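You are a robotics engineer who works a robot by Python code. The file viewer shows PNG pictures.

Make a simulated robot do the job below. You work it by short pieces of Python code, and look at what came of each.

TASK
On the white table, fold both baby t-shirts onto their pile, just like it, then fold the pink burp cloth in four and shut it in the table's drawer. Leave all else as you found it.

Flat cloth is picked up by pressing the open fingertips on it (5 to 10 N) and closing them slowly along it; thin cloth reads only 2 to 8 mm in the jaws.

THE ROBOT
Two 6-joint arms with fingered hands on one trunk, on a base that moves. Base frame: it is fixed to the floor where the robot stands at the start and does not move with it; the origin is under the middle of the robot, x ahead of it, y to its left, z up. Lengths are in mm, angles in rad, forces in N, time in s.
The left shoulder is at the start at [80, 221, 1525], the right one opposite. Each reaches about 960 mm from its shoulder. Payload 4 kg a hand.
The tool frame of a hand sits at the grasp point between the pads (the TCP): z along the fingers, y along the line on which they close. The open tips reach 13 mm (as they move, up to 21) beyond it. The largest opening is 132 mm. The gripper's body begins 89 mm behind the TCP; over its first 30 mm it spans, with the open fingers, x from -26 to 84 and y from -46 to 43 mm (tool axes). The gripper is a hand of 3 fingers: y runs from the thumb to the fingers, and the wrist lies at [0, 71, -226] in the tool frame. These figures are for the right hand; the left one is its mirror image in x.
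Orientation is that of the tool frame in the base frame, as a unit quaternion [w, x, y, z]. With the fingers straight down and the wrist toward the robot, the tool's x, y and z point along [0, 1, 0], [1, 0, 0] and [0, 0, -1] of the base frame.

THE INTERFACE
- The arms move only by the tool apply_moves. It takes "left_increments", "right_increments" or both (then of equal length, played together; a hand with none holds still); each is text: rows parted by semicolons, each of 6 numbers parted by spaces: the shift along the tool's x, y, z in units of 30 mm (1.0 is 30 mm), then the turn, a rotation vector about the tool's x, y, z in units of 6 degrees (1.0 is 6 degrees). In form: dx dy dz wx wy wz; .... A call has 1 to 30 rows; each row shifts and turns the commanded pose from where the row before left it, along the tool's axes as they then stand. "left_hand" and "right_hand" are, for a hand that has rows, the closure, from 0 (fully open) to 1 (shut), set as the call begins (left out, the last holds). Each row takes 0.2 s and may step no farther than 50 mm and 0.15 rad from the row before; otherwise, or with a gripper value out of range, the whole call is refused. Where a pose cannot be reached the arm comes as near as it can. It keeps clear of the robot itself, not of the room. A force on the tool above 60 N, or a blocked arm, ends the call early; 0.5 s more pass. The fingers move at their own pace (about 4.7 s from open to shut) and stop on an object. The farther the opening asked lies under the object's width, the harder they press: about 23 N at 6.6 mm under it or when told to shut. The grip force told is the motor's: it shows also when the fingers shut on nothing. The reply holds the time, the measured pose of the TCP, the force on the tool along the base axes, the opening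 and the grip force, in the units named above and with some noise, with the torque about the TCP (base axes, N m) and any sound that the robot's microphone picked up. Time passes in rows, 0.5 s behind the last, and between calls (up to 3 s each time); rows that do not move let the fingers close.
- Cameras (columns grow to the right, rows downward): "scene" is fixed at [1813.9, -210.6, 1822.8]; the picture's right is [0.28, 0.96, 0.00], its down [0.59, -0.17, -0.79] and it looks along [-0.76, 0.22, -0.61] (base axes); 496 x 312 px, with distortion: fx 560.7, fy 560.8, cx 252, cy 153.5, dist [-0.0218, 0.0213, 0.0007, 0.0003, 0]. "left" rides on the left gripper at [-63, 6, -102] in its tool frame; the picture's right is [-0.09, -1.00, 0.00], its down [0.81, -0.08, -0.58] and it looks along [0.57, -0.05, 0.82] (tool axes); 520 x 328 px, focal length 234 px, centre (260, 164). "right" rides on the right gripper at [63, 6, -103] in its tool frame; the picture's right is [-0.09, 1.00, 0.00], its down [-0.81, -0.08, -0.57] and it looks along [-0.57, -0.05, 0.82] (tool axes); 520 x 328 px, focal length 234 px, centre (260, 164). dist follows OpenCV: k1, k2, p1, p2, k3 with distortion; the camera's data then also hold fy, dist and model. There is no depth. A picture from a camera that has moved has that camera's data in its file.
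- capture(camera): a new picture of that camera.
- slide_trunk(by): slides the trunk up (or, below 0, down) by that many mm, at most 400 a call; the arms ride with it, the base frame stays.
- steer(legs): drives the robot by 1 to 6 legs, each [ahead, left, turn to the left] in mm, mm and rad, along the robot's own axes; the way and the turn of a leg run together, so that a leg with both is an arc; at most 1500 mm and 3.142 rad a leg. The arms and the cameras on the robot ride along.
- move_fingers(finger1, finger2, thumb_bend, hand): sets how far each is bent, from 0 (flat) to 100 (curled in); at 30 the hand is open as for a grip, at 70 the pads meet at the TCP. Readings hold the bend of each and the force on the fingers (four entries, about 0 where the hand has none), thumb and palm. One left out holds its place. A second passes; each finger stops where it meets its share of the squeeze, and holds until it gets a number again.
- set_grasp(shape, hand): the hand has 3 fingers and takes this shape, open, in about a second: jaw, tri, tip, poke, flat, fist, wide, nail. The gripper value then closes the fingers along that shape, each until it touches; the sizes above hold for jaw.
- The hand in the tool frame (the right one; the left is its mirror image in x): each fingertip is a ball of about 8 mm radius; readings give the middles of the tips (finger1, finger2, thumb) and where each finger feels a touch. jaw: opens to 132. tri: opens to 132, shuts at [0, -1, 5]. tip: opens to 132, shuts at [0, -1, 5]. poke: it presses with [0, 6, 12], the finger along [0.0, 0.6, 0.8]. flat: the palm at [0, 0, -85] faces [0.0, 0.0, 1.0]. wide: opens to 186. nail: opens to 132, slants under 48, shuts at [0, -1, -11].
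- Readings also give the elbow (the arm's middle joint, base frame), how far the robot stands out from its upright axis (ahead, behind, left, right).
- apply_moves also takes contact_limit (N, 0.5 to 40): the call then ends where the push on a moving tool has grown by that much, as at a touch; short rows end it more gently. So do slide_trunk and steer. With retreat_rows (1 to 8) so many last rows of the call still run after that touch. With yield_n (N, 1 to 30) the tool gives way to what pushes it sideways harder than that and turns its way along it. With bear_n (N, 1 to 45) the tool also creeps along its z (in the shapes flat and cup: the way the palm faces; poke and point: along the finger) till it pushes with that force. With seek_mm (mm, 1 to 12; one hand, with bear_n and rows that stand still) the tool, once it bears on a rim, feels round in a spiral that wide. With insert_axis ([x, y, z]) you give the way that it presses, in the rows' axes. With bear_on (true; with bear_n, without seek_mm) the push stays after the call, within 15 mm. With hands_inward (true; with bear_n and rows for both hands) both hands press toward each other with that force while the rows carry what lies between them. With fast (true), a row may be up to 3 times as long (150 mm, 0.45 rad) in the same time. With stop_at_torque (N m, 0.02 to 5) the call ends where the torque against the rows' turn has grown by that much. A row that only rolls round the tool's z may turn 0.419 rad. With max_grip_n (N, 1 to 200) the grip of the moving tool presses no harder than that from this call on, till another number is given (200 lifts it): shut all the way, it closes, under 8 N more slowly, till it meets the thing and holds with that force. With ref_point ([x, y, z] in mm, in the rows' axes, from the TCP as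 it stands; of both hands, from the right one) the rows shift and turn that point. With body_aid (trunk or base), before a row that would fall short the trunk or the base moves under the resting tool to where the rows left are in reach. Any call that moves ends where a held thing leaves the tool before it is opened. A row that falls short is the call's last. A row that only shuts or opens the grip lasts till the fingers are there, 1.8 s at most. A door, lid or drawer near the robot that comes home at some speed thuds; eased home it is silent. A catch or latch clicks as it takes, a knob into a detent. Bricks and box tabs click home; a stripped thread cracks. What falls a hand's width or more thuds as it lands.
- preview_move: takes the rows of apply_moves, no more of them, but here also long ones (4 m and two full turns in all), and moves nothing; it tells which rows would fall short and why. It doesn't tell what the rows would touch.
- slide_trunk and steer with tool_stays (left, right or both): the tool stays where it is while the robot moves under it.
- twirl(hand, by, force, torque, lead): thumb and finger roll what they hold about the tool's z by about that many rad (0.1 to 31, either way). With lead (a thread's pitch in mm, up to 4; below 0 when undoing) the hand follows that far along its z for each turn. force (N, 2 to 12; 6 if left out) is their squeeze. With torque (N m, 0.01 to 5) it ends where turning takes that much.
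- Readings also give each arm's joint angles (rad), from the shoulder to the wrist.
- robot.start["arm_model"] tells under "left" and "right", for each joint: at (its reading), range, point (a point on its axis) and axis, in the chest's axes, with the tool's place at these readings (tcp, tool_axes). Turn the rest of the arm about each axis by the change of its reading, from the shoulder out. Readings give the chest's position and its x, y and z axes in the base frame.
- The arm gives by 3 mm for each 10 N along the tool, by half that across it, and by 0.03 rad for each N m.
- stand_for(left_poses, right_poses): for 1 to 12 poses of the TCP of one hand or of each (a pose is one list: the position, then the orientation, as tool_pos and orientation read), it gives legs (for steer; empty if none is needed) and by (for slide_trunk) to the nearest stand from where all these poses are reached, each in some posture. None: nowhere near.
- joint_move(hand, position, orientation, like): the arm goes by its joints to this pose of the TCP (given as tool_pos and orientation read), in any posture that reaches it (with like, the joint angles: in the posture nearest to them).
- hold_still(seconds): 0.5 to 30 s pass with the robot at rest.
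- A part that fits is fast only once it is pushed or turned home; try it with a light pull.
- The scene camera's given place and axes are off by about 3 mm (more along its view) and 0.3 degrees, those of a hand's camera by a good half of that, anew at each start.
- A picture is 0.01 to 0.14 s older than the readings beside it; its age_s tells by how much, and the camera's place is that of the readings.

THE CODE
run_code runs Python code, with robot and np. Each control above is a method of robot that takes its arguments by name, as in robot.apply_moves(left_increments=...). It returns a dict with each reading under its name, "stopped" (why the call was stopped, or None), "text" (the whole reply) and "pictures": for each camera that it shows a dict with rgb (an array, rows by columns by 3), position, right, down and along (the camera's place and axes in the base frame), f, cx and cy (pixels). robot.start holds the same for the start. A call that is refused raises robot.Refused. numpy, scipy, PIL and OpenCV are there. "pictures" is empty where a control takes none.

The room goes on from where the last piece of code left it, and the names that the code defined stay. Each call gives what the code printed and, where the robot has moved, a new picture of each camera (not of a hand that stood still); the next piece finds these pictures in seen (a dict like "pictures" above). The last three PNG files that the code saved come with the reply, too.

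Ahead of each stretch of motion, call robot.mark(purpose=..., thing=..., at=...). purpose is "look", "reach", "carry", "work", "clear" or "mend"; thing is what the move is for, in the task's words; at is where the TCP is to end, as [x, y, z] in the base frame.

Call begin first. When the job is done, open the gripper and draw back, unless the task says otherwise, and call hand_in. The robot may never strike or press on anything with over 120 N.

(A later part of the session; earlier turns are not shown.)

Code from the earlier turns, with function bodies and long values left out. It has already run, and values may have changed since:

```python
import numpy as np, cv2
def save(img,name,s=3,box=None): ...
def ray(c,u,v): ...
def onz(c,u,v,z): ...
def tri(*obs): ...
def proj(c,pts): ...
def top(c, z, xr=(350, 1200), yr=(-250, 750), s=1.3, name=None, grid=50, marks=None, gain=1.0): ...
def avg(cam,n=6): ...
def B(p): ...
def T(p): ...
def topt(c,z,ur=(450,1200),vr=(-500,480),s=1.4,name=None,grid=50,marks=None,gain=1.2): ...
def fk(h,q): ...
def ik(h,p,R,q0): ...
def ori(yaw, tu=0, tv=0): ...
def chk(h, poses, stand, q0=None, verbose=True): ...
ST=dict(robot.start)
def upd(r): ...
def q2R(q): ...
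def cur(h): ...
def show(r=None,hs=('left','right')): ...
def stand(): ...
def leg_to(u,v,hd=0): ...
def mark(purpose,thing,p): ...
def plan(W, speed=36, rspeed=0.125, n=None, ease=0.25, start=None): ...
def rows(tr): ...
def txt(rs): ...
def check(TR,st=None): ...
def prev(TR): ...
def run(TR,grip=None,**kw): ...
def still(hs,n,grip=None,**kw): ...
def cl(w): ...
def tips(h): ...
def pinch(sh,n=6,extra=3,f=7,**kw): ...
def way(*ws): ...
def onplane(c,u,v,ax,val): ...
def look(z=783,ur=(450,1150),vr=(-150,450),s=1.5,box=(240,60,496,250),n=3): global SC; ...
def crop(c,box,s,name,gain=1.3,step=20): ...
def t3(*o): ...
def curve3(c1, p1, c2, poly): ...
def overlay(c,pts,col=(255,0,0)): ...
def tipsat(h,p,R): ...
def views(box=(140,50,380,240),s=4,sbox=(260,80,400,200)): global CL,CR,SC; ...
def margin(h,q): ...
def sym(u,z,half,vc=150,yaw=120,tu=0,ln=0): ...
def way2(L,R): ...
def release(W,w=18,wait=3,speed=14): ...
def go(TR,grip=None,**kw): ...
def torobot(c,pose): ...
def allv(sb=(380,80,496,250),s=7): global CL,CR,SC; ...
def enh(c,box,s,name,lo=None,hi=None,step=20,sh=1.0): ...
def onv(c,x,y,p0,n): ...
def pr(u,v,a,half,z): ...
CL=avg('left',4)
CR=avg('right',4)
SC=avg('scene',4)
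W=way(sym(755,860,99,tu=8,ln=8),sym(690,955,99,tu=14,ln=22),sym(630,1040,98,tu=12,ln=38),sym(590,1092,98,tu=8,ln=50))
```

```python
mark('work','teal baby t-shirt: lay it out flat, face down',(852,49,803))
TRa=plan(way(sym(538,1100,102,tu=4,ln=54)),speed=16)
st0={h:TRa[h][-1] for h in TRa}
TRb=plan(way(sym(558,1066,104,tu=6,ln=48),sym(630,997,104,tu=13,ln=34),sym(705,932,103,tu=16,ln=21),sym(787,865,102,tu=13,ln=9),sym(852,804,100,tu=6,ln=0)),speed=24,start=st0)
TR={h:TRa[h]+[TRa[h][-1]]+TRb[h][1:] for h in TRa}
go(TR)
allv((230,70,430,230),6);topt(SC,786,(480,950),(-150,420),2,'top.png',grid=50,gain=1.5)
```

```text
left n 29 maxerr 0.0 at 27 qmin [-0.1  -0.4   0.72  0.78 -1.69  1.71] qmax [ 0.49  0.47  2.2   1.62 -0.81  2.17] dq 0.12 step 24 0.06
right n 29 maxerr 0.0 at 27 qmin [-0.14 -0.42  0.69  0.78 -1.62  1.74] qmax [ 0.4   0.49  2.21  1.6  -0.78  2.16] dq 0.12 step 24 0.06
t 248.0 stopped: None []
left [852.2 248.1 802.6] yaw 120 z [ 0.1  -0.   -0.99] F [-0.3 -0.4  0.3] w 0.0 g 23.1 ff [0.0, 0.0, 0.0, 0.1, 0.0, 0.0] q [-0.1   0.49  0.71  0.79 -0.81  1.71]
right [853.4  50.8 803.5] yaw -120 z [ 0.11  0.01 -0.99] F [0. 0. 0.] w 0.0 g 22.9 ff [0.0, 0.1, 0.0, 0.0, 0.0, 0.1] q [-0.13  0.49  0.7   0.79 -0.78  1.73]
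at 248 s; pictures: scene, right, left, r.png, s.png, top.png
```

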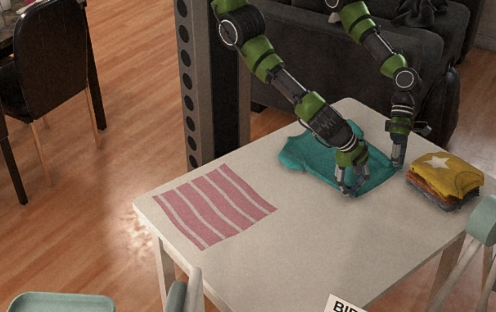

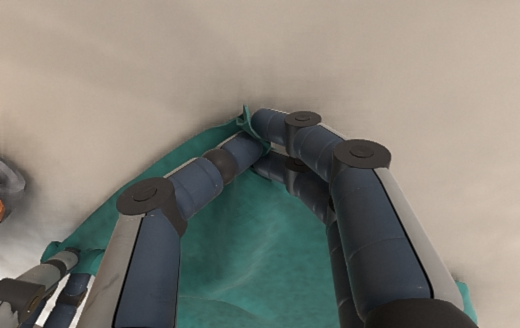

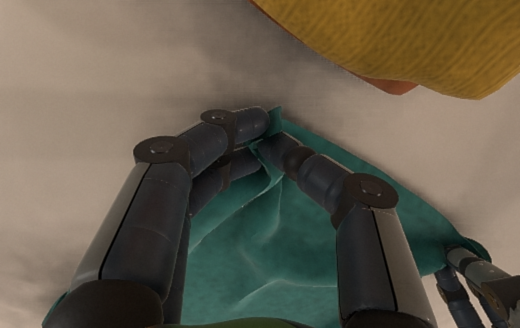

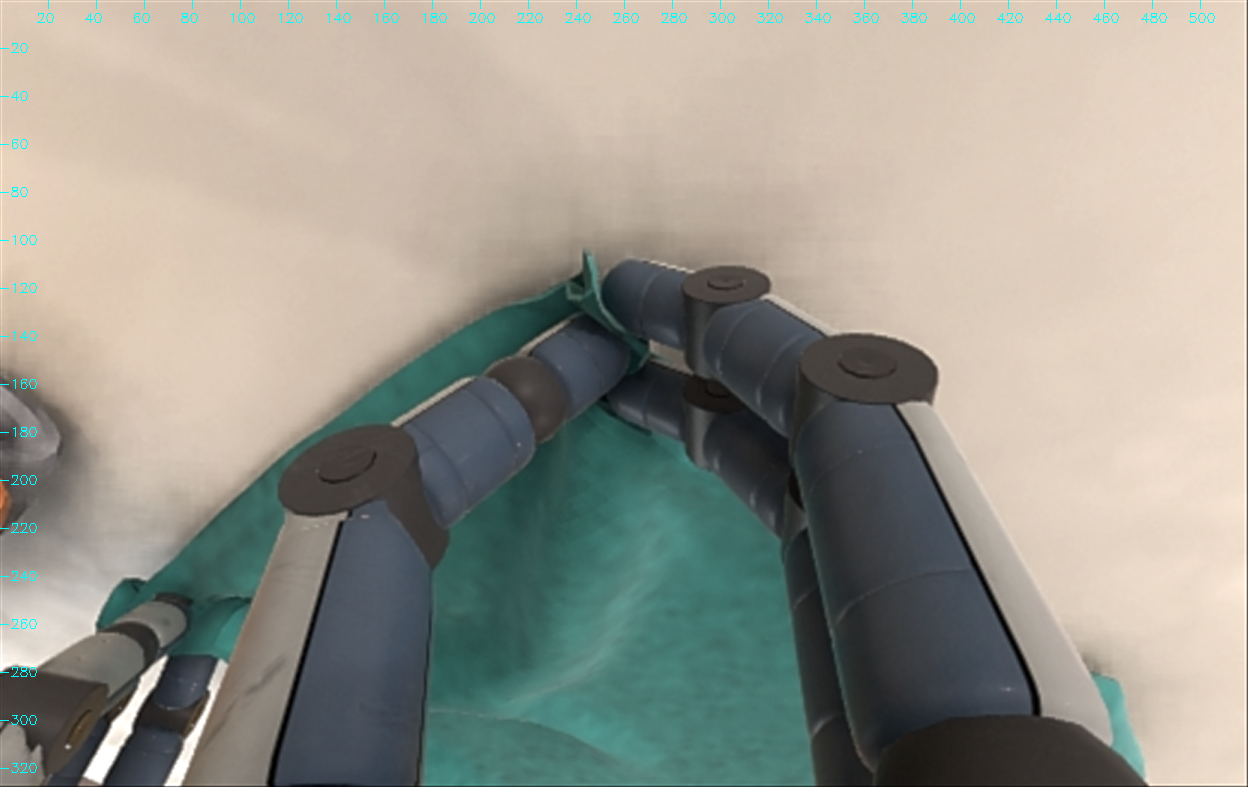

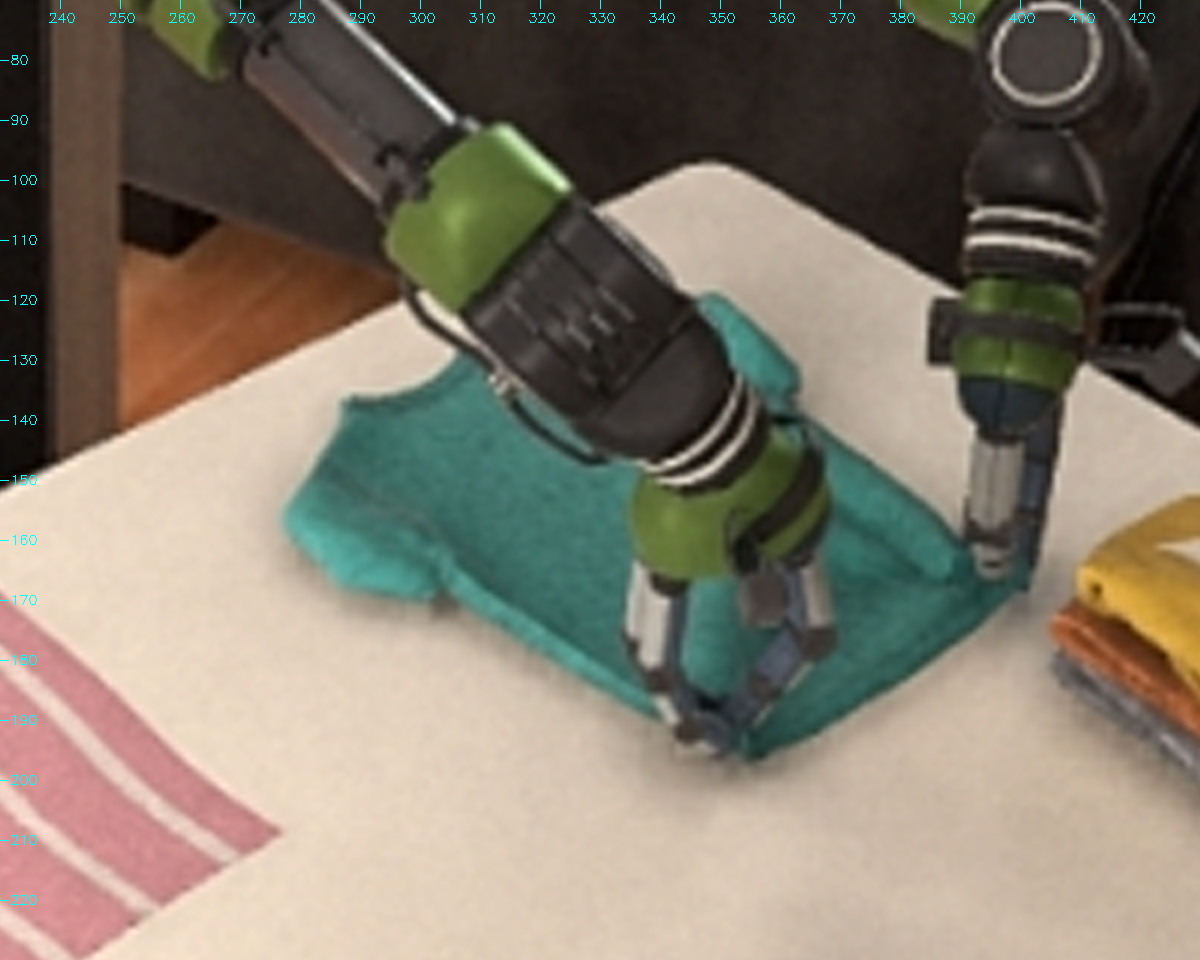

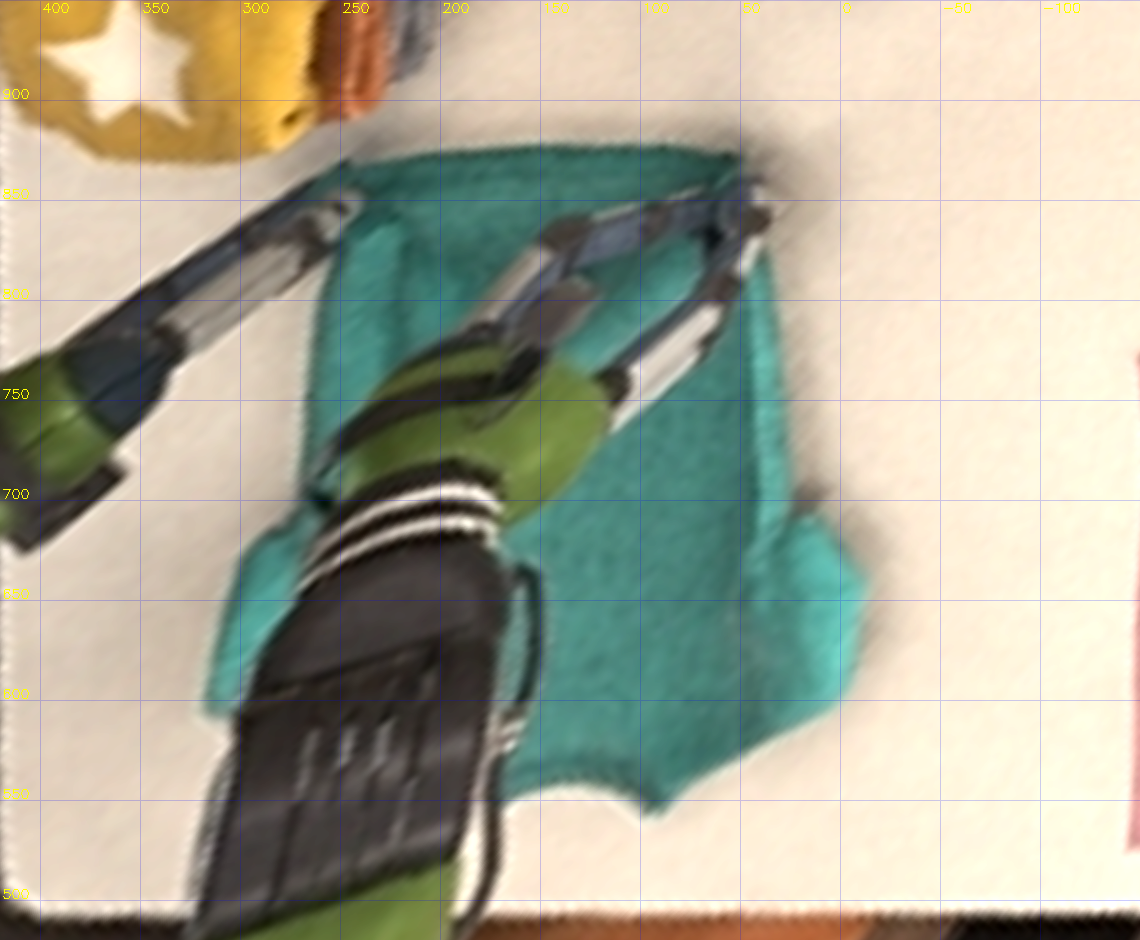

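```python
mark('clear','teal baby t-shirt',(800,0,900))
TR={}
for h,s in (('left',1),('right',-1)):
    p,R=cur(h);R0=ori(120*s,3);p0=p.copy();p0[2]=796.5
    d=np.array([-6,s*17,0])
    TR[h]=[(p,R),((p+p0)/2,ori(120*s,4.5)),(p0,R0)]
if check(TR): run(TR)
TR={}
for h,s in (('left',1),('right',-1)):
    p,R=cur(h);p[2]=796.3;d=np.array([-7,s*17,0])
    seq=[cur(h)]+[(p+d*min(1,i/5),R) for i in range(1,7)]
    t2=plan({h:[(p+d+[-4,s*4,22],R),((800,150+s*150,900),ori(s*105,0))]},n=8,start={h:seq[-1]})[h]
    TR[h]=seq+t2[1:]
go(TR,cl(30))
allv((230,70,430,230),6);topt(SC,786,(480,950),(-150,420),2,'top.png',grid=50,gain=1.5)
```

```text
left n 2 maxerr 0.0 at 2 qmin [-0.1   0.48  0.56  0.8  -0.81  1.69] qmax [-0.1   0.55  0.7   0.81 -0.8   1.7 ] dq 0.08 step 3 0.03
right n 2 maxerr 0.0 at 2 qmin [-0.14  0.5   0.51  0.8  -0.78  1.69] qmax [-0.14  0.59  0.68  0.82 -0.76  1.72] dq 0.09 step 4 0.03
t 249.7 stopped: None []
left [852.5 248.4 797.1] yaw 120 z [ 0.05  0.   -1.  ] F [ 0.  -0.8  1.4] w 0.0 g 22.9 ff [0.0, 0.0, 0.0, 0.0, 0.0, 0.0] q [-0.1   0.56  0.58  0.8  -0.8   1.7 ]
right [853.5  50.5 797. ] yaw -120 z [ 0.05 -0.01 -1.  ] F [0.1 0.6 0.6] w 0.0 g 23.2 ff [0.0, 0.0, 0.0, 0.0, 0.0, 0.1] q [-0.13  0.57  0.55  0.79 -0.77  1.73]
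left n 14 maxerr 0.0 at 8 qmin [-0.1   0.32  0.57  0.68 -1.43  1.69] qmax [ 0.02  0.55  1.27  0.8  -0.8   1.8 ] dq 0.12 step 19 0.05
right n 14 maxerr 0.0 at 8 qmin [-0.14  0.32  0.51  0.67 -1.4   1.71] qmax [-0.03  0.59  1.27  0.8  -0.76  1.84] dq 0.12 step 19 0.05
t 253.7 stopped: None []
left [799.7 299.8 900.3] yaw 106 z [-0. -0. -1.] F [ 0.2 -0.4 -0.4] w 30.1 g 0.0 ff [0.0, 0.0, 0.1, 0.0, 0.0, 0.0] q [ 0.01  0.32  1.27  0.68 -1.43  1.78]
right [799.4  -0.  899.9] yaw -105 z [-0.  0. -1.] F [ 0.3  0.5 -0.2] w 29.7 g 0.0 ff [0.0, 0.0, 0.0, 0.1, 0.0, 0.0] q [-0.02  0.32  1.27  0.68 -1.41  1.8 ]
at 254 s; pictures: scene, right, left, r.png, s.png, top.png
```

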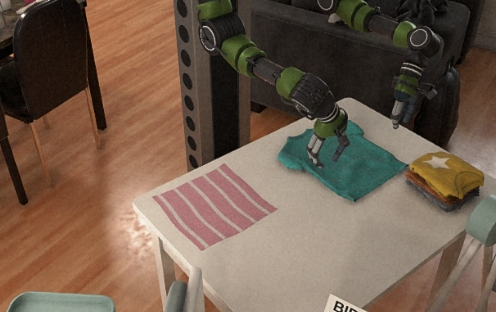

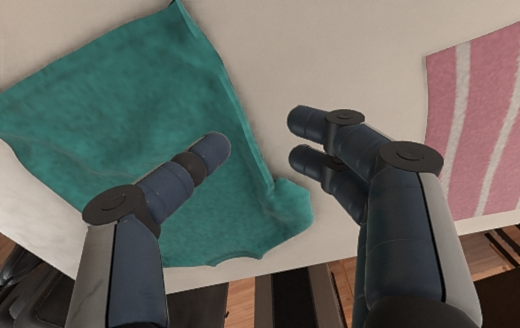

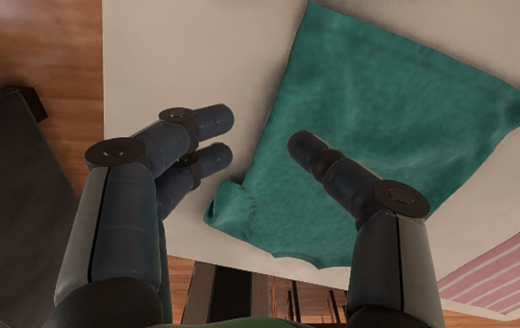

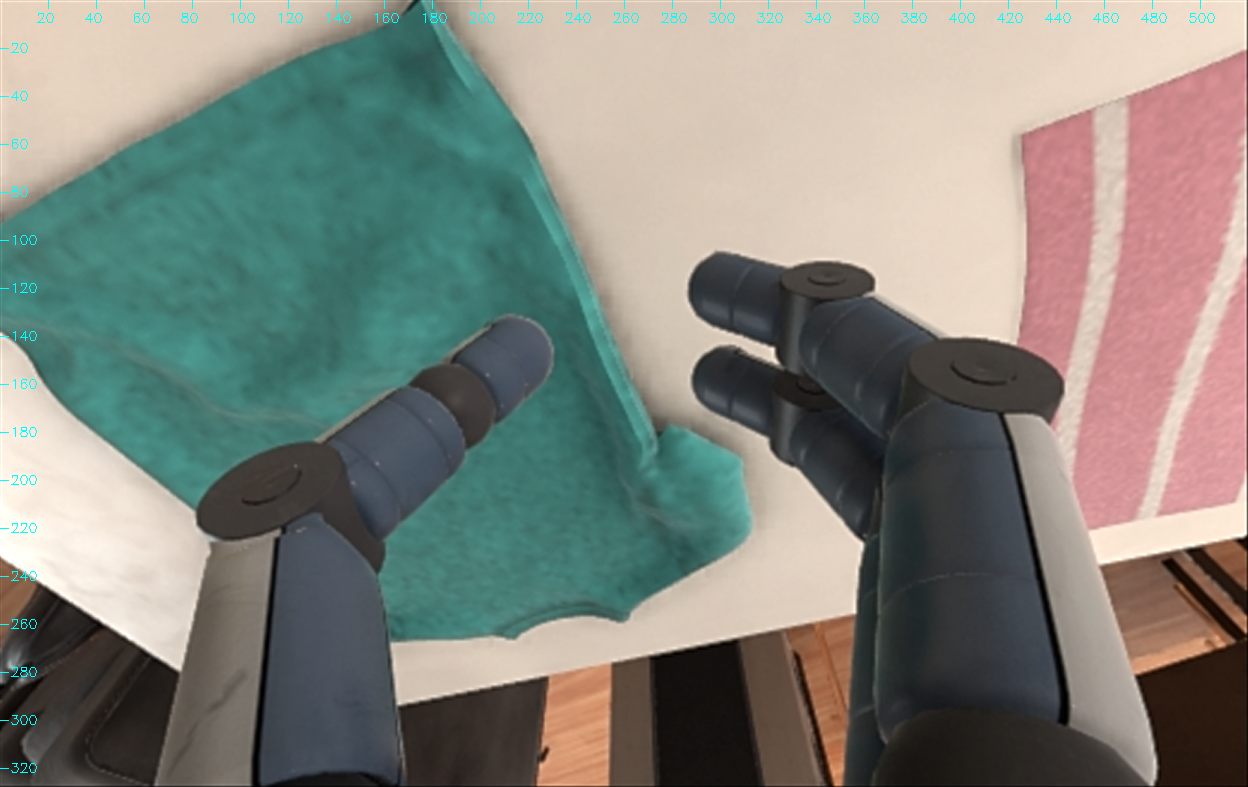

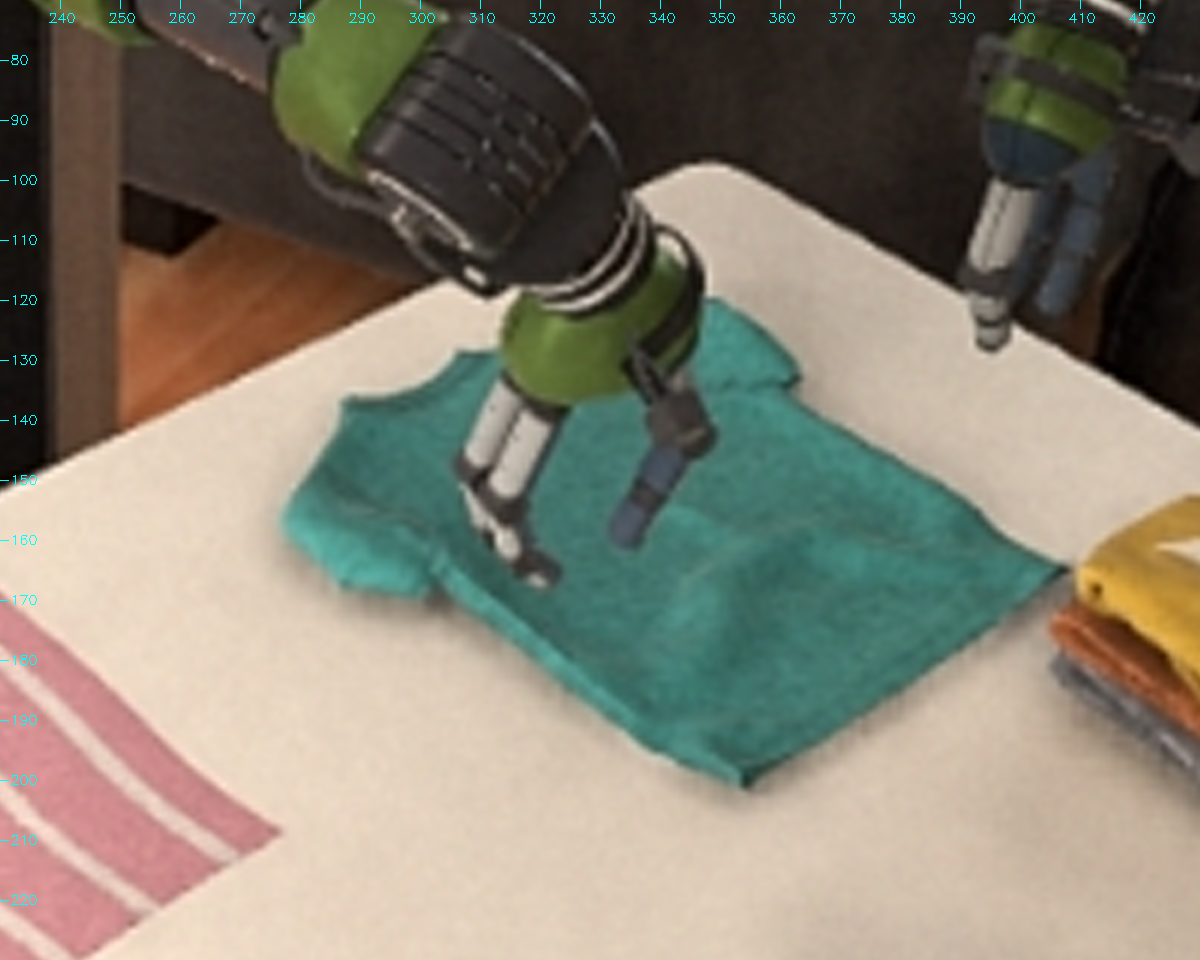

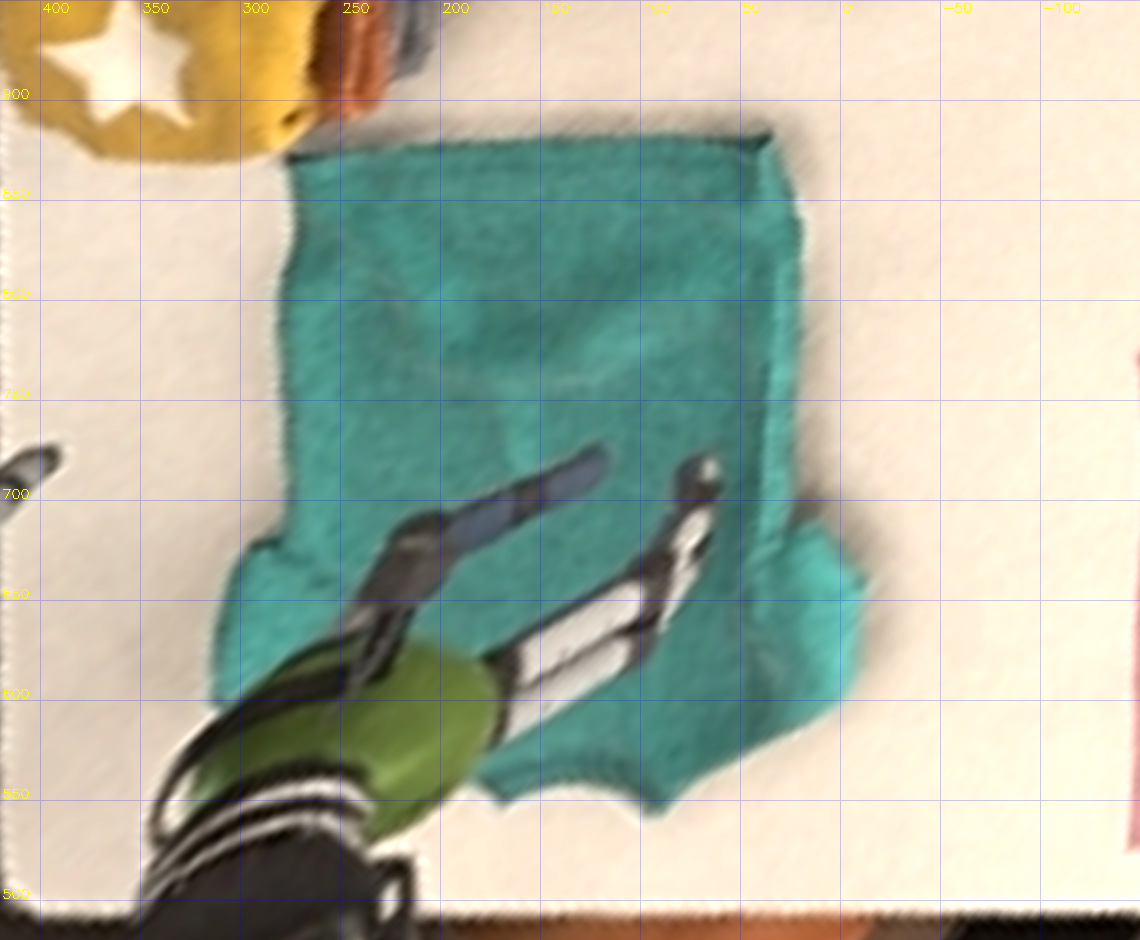

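```python
CL=avg('left',16);CR=avg('right',16);SC=avg('scene',16)
TP1={'left':CL,'right':CR,'scene':SC}
crop(CL,(190,160,290,270),10,'l.png',3.0,step=10);crop(CR,(235,160,335,270),10,'r.png',1.9,step=10);crop(SC,(265,110,375,180),10,'s.png',1.7,step=10)
```

```text
at 254 s; pictures: l.png, r.png, s.png
```

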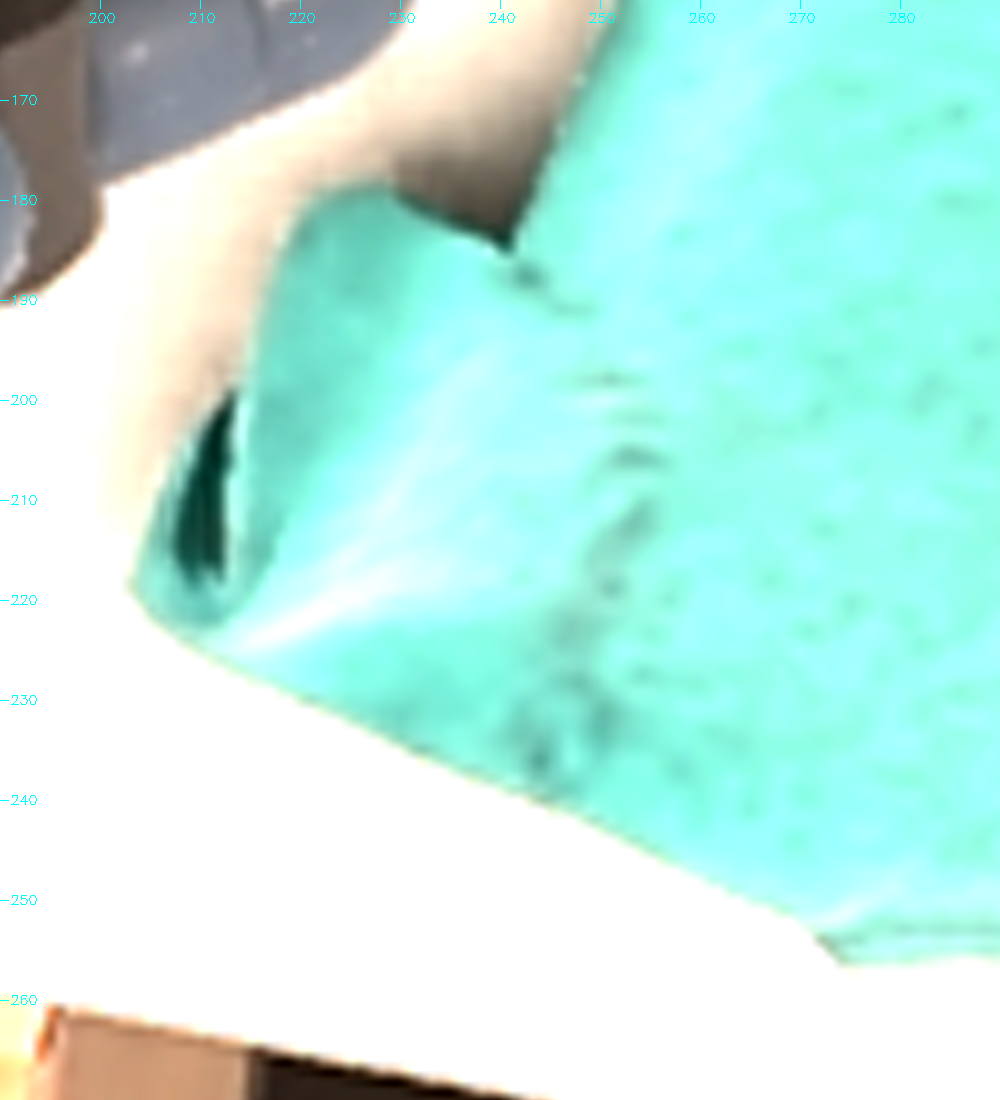

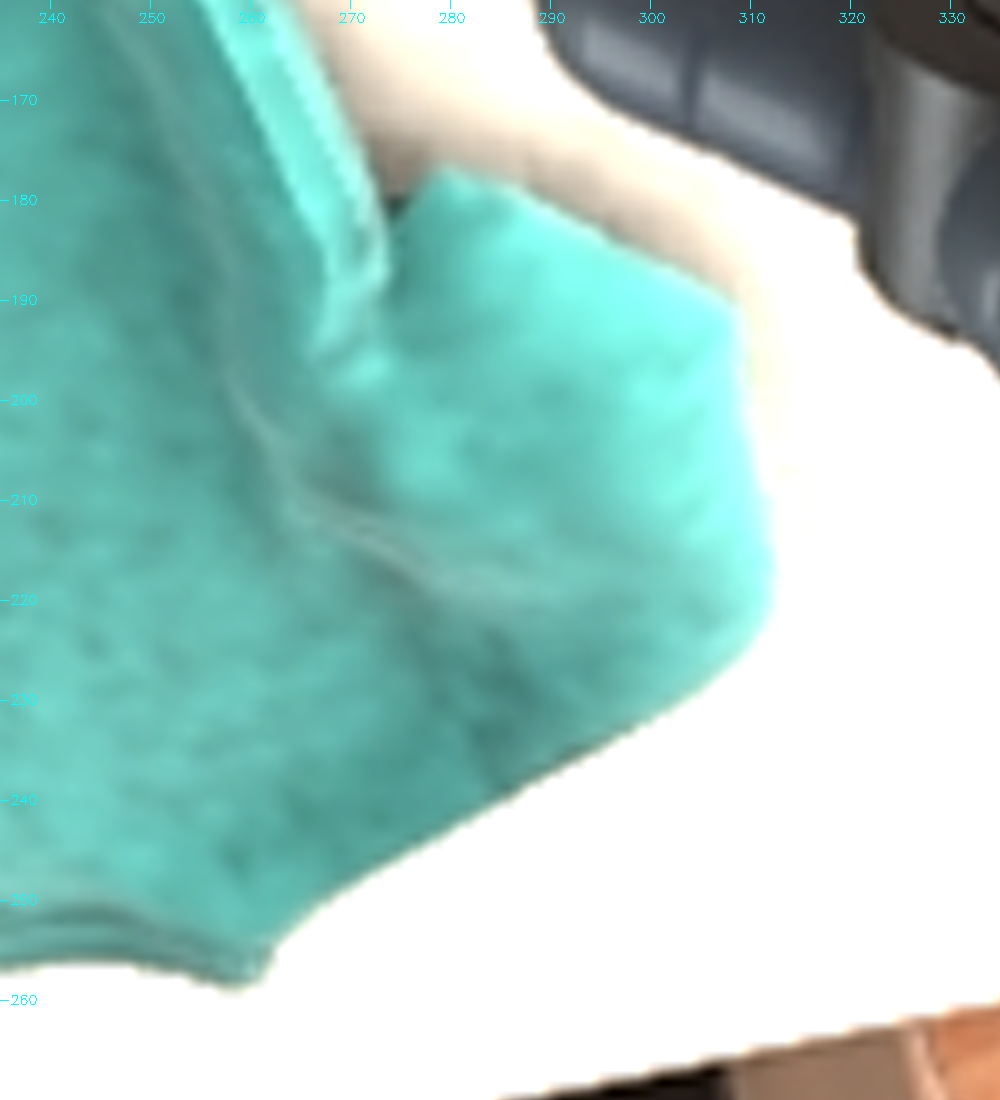

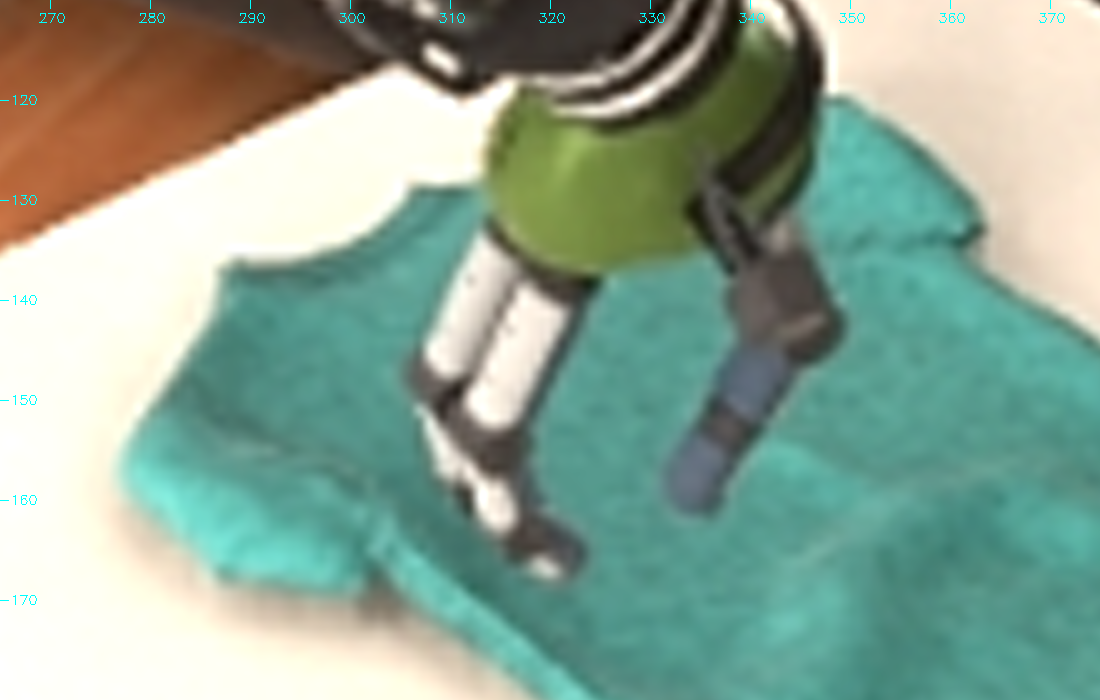

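```python
print('L cuff top',t3((CL,203,219),(SC,348,119.5)),'L cuff low',t3((CL,228,178),(SC,363,133)),'L armpit',t3((CL,241,185),(SC,361,135)))
print('R sl',t3((CR,279,177),(SC,301,169.5)),t3((CR,309,191),(SC,287,168)),t3((CR,311,222),(SC,277,156)),'armpit',t3((CR,273,187),(SC,304,165)))
print('neck',t3((CL,274,256),(CR,213,266),(SC,306,128.5)),t3((CL,319,268),(CR,259,259),(SC,287,136.5)))
print('hem',t3((CL,309,2),(SC,408,164.5)),t3((CR,175,0),(SC,354,201)))
topt(CL,786,(500,900),(-50,370),2.6,'l.png',grid=20,gain=2.0);topt(CR,786,(500,900),(-50,370),2.6,'r.png',grid=20,gain=1.5)
```

```text
L cuff top (array([600., 307., 788.]), [2.5, 2.5]) L cuff low (array([679., 294., 784.]), [1.8, 1.8]) L armpit (array([682., 278., 789.]), [1.5, 1.5])
R sl (array([688.,  16., 783.]), [0.3, 0.3]) (array([658., -12., 786.]), [1.5, 1.5]) (array([602.,  -2., 788.]), [0.7, 0.7]) armpit (array([690.,  24., 799.]), [1.5, 1.5])
neck (array([541., 176., 778.]), [2.6, 2.2, 2.1]) (array([541.,  94., 783.]), [3.4, 2.5, 2.3])
hem (array([869., 284., 781.]), [1.5, 1.5]) (array([879.,  39., 782.]), [0.7, 0.7])
at 254 s; pictures: l.png, r.png
```

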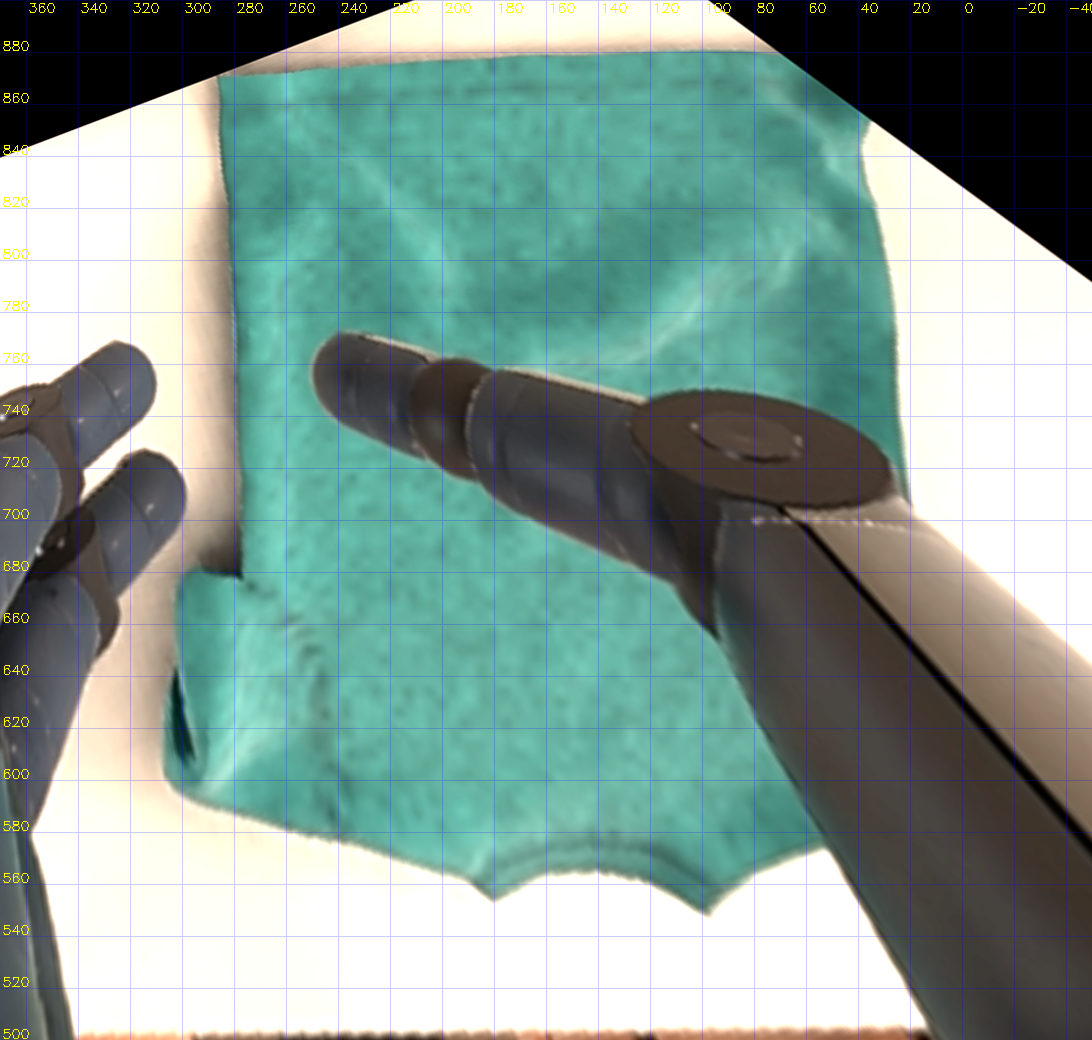

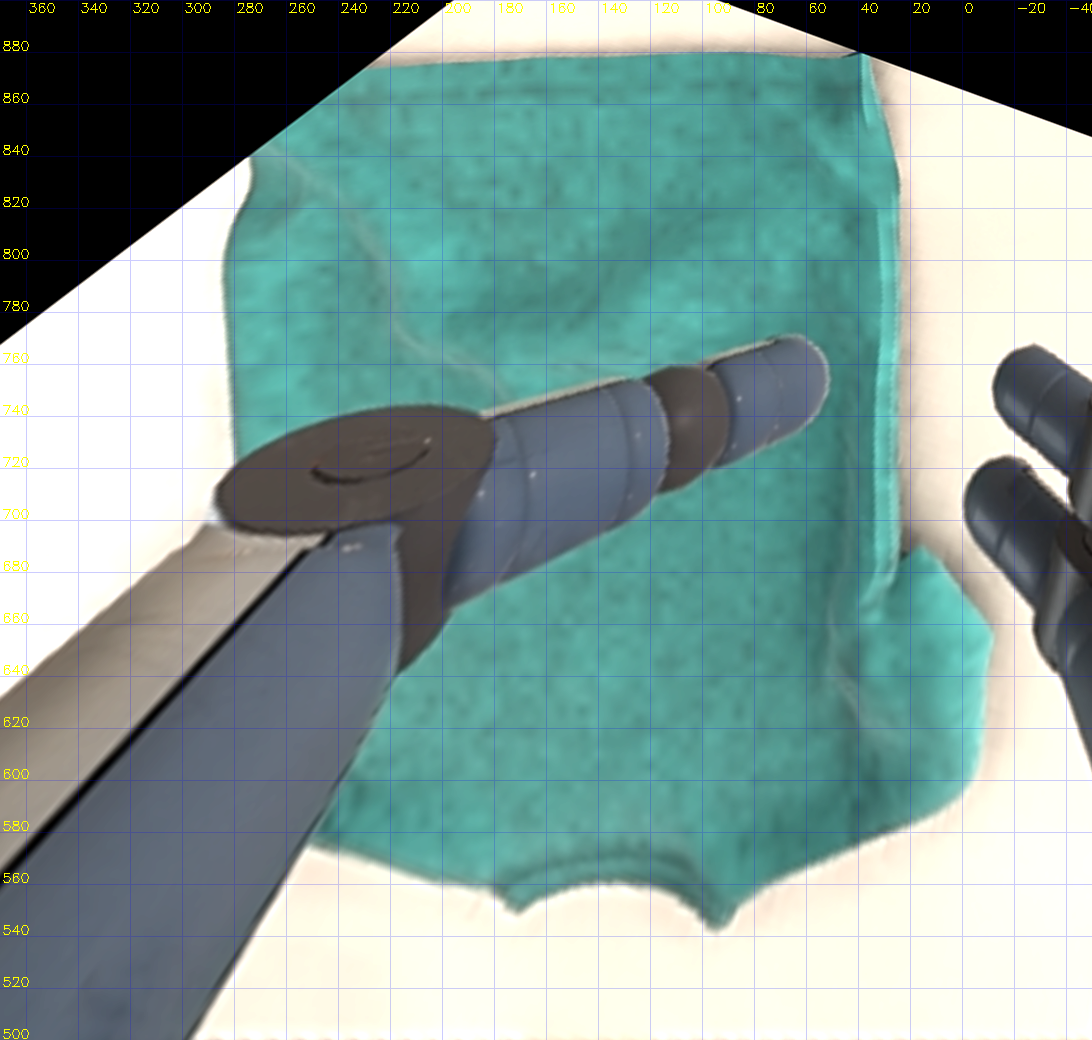

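```python
st=stand();s2=(st[0],st[1],1375,st[3])
chk('left',[((634,0,835),ori(90)),((634,11,796),ori(90)),((636,72,850),ori(90,0,-28)),((630,128,815),ori(90,0,-42))],s2,ST['left_joint angles'])
chk('right',[((846,34,835),ori(-90)),((846,44,796),ori(-90)),((846,84,830),ori(-90,5,-22)),((844,122,812),ori(-90,10,-35)),((844,150,830),ori(-90,10,-35))],s2,ST['right_joint angles'])
W=way2([((700,170,940),ori(96)),((634,-2,960),ori(90))],[((830,15,935),ori(-96)),((846,34,960),ori(-90))])
TR=plan(W,speed=34);check(TR);prev(TR)
```

```text
left [634   0 835] [-0.69  0.2   1.61  0.53 -1.35  2.27] err 0.0
left [634  11 796] [-0.67  0.17  1.53  0.55 -1.27  2.2 ] err 0.0
left [636  72 850] [-0.33 -0.03  1.76  1.13 -1.33  1.85] err 0.0
left [630 128 815] [-0.08 -0.08  1.58  1.44 -1.47  1.51] err 0.0
right [846  34 835] [-0.08  0.52  1.13  0.7  -1.59  1.68] err 0.0
right [846  44 796] [-0.1   0.53  0.99  0.7  -1.48  1.62] err 0.0
right [846  84 830] [-0.33  0.55  1.1   0.27 -1.48  1.87] err 0.0
right [844 122 812] [-0.49  0.61  0.9   0.01 -1.33  2.  ] err 0.0
right [844 150 830] [-0.53  0.66  0.87 -0.   -1.35  2.04] err 0.0
left n 13 maxerr 0.0 at 0 qmin [-0.7   0.11  1.27  0.53 -1.49  1.79] qmax [ 0.02  0.32  1.69  0.68 -1.35  2.28] dq 0.08 step 34 0.03
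right n 13 maxerr 0.0 at 12 qmin [-0.08  0.32  1.13  0.68 -1.59  1.69] qmax [-0.03  0.52  1.26  0.7  -1.41  1.8 ] dq 0.02 step 10 0.03
every row is in reach
left fingertips at the last pose, as now bent (base frame): [[587.0, 267.0, 955.0], [565.0, 258.0, 955.0], [594.0, 219.0, 956.0]]
right fingertips at the last pose, as now bent (base frame): [[789.0, 338.0, 955.0], [766.0, 329.0, 955.0], [760.0, 377.0, 955.0]]
at 254 s; pictures: scene
```

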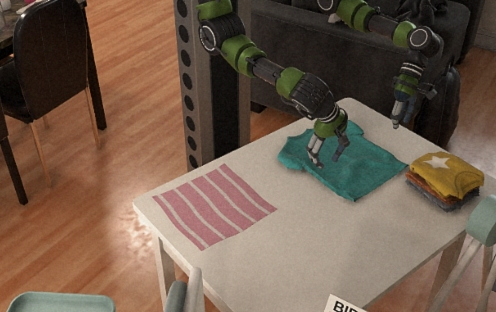

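```python
mark('reach','teal baby t-shirt: right sleeve and side',(634,-2,835))
r=go(TR,cl(26))
r=upd(robot.slide_trunk(by=-125));show(r);print(stand())
CL=avg('left',4);CR=avg('right',4);SC=avg('scene',4)
topt(CL,790,(560,720),(-60,100),6,'l.png',grid=20,gain=2.2);topt(CR,787,(770,910),(-30,110),6,'r.png',grid=20,gain=1.6);crop(SC,(240,90,420,230),6,'s.png',step=10)
print(np.round(tips('left')),np.round(tips('right')))
print(np.array([844,150,830])+ori(-90,10,-35)@[63,6,-103],np.array([844,122,812])+ori(-90,10,-35)@[63,6,-103])
```

```text
left n 13 maxerr 0.0 at 0 qmin [-0.7   0.11  1.27  0.53 -1.49  1.79] qmax [ 0.02  0.32  1.69  0.68 -1.35  2.28] dq 0.08 step 34 0.03
right n 13 maxerr 0.0 at 12 qmin [-0.08  0.32  1.13  0.68 -1.59  1.69] qmax [-0.03  0.52  1.26  0.7  -1.41  1.8 ] dq 0.02 step 10 0.03
t 256.8 stopped: None []
left [631.6  -1.7 959.7] yaw 90 z [ 0.    0.01 -1.  ] F [ 0.6 -0.5 -0.9] w 25.2 g 0.0 ff [0.0, 0.1, 0.0, 0.0, 0.0, 0.0] q [-0.7   0.21  1.61  0.52 -1.36  2.28]
right [846.1  32.8 960.2] yaw -90 z [ 0.01  0.   -1.  ] F [-0.5 -0.3 -0.6] w 24.8 g 0.0 ff [0.0, 0.0, 0.0, 0.0, 0.0, 0.0] q [-0.08  0.52  1.15  0.7  -1.59  1.69]
t 258.8 stopped: None []
left [632.6  -1.3 835.5] yaw 90 z [ 0.    0.01 -1.  ] F [-0.3 -0.9 -0.1] w 25.2 g 0.0 ff [0.1, 0.0, 0.1, 0.0, 0.0, 0.0] q [-0.7   0.21  1.61  0.52 -1.36  2.28]
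right [846.9  33.6 836.6] yaw -90 z [ 0.01  0.   -1.  ] F [-0.6  0.4  0.1] w 24.8 g 0.0 ff [0.0, 0.0, 0.1, 0.0, 0.0, 0.0] q [-0.08  0.52  1.15  0.7  -1.59  1.69]
(np.float64(200.7887315209611), np.float64(141.64344423305795), 1374.9, np.float64(-0.2119417694109756))
[[644.  20. 832.]
 [621.  21. 830.]
 [633. -24. 832.]] [[859.  13. 832.]
 [835.  12. 832.]
 [847.  56. 833.]]
[888.97130111 207.1004461  926.59772839] [888.97130111 179.1004461  908.59772839]
at 259 s; pictures: scene, right, left, l.png, r.png, s.png
```

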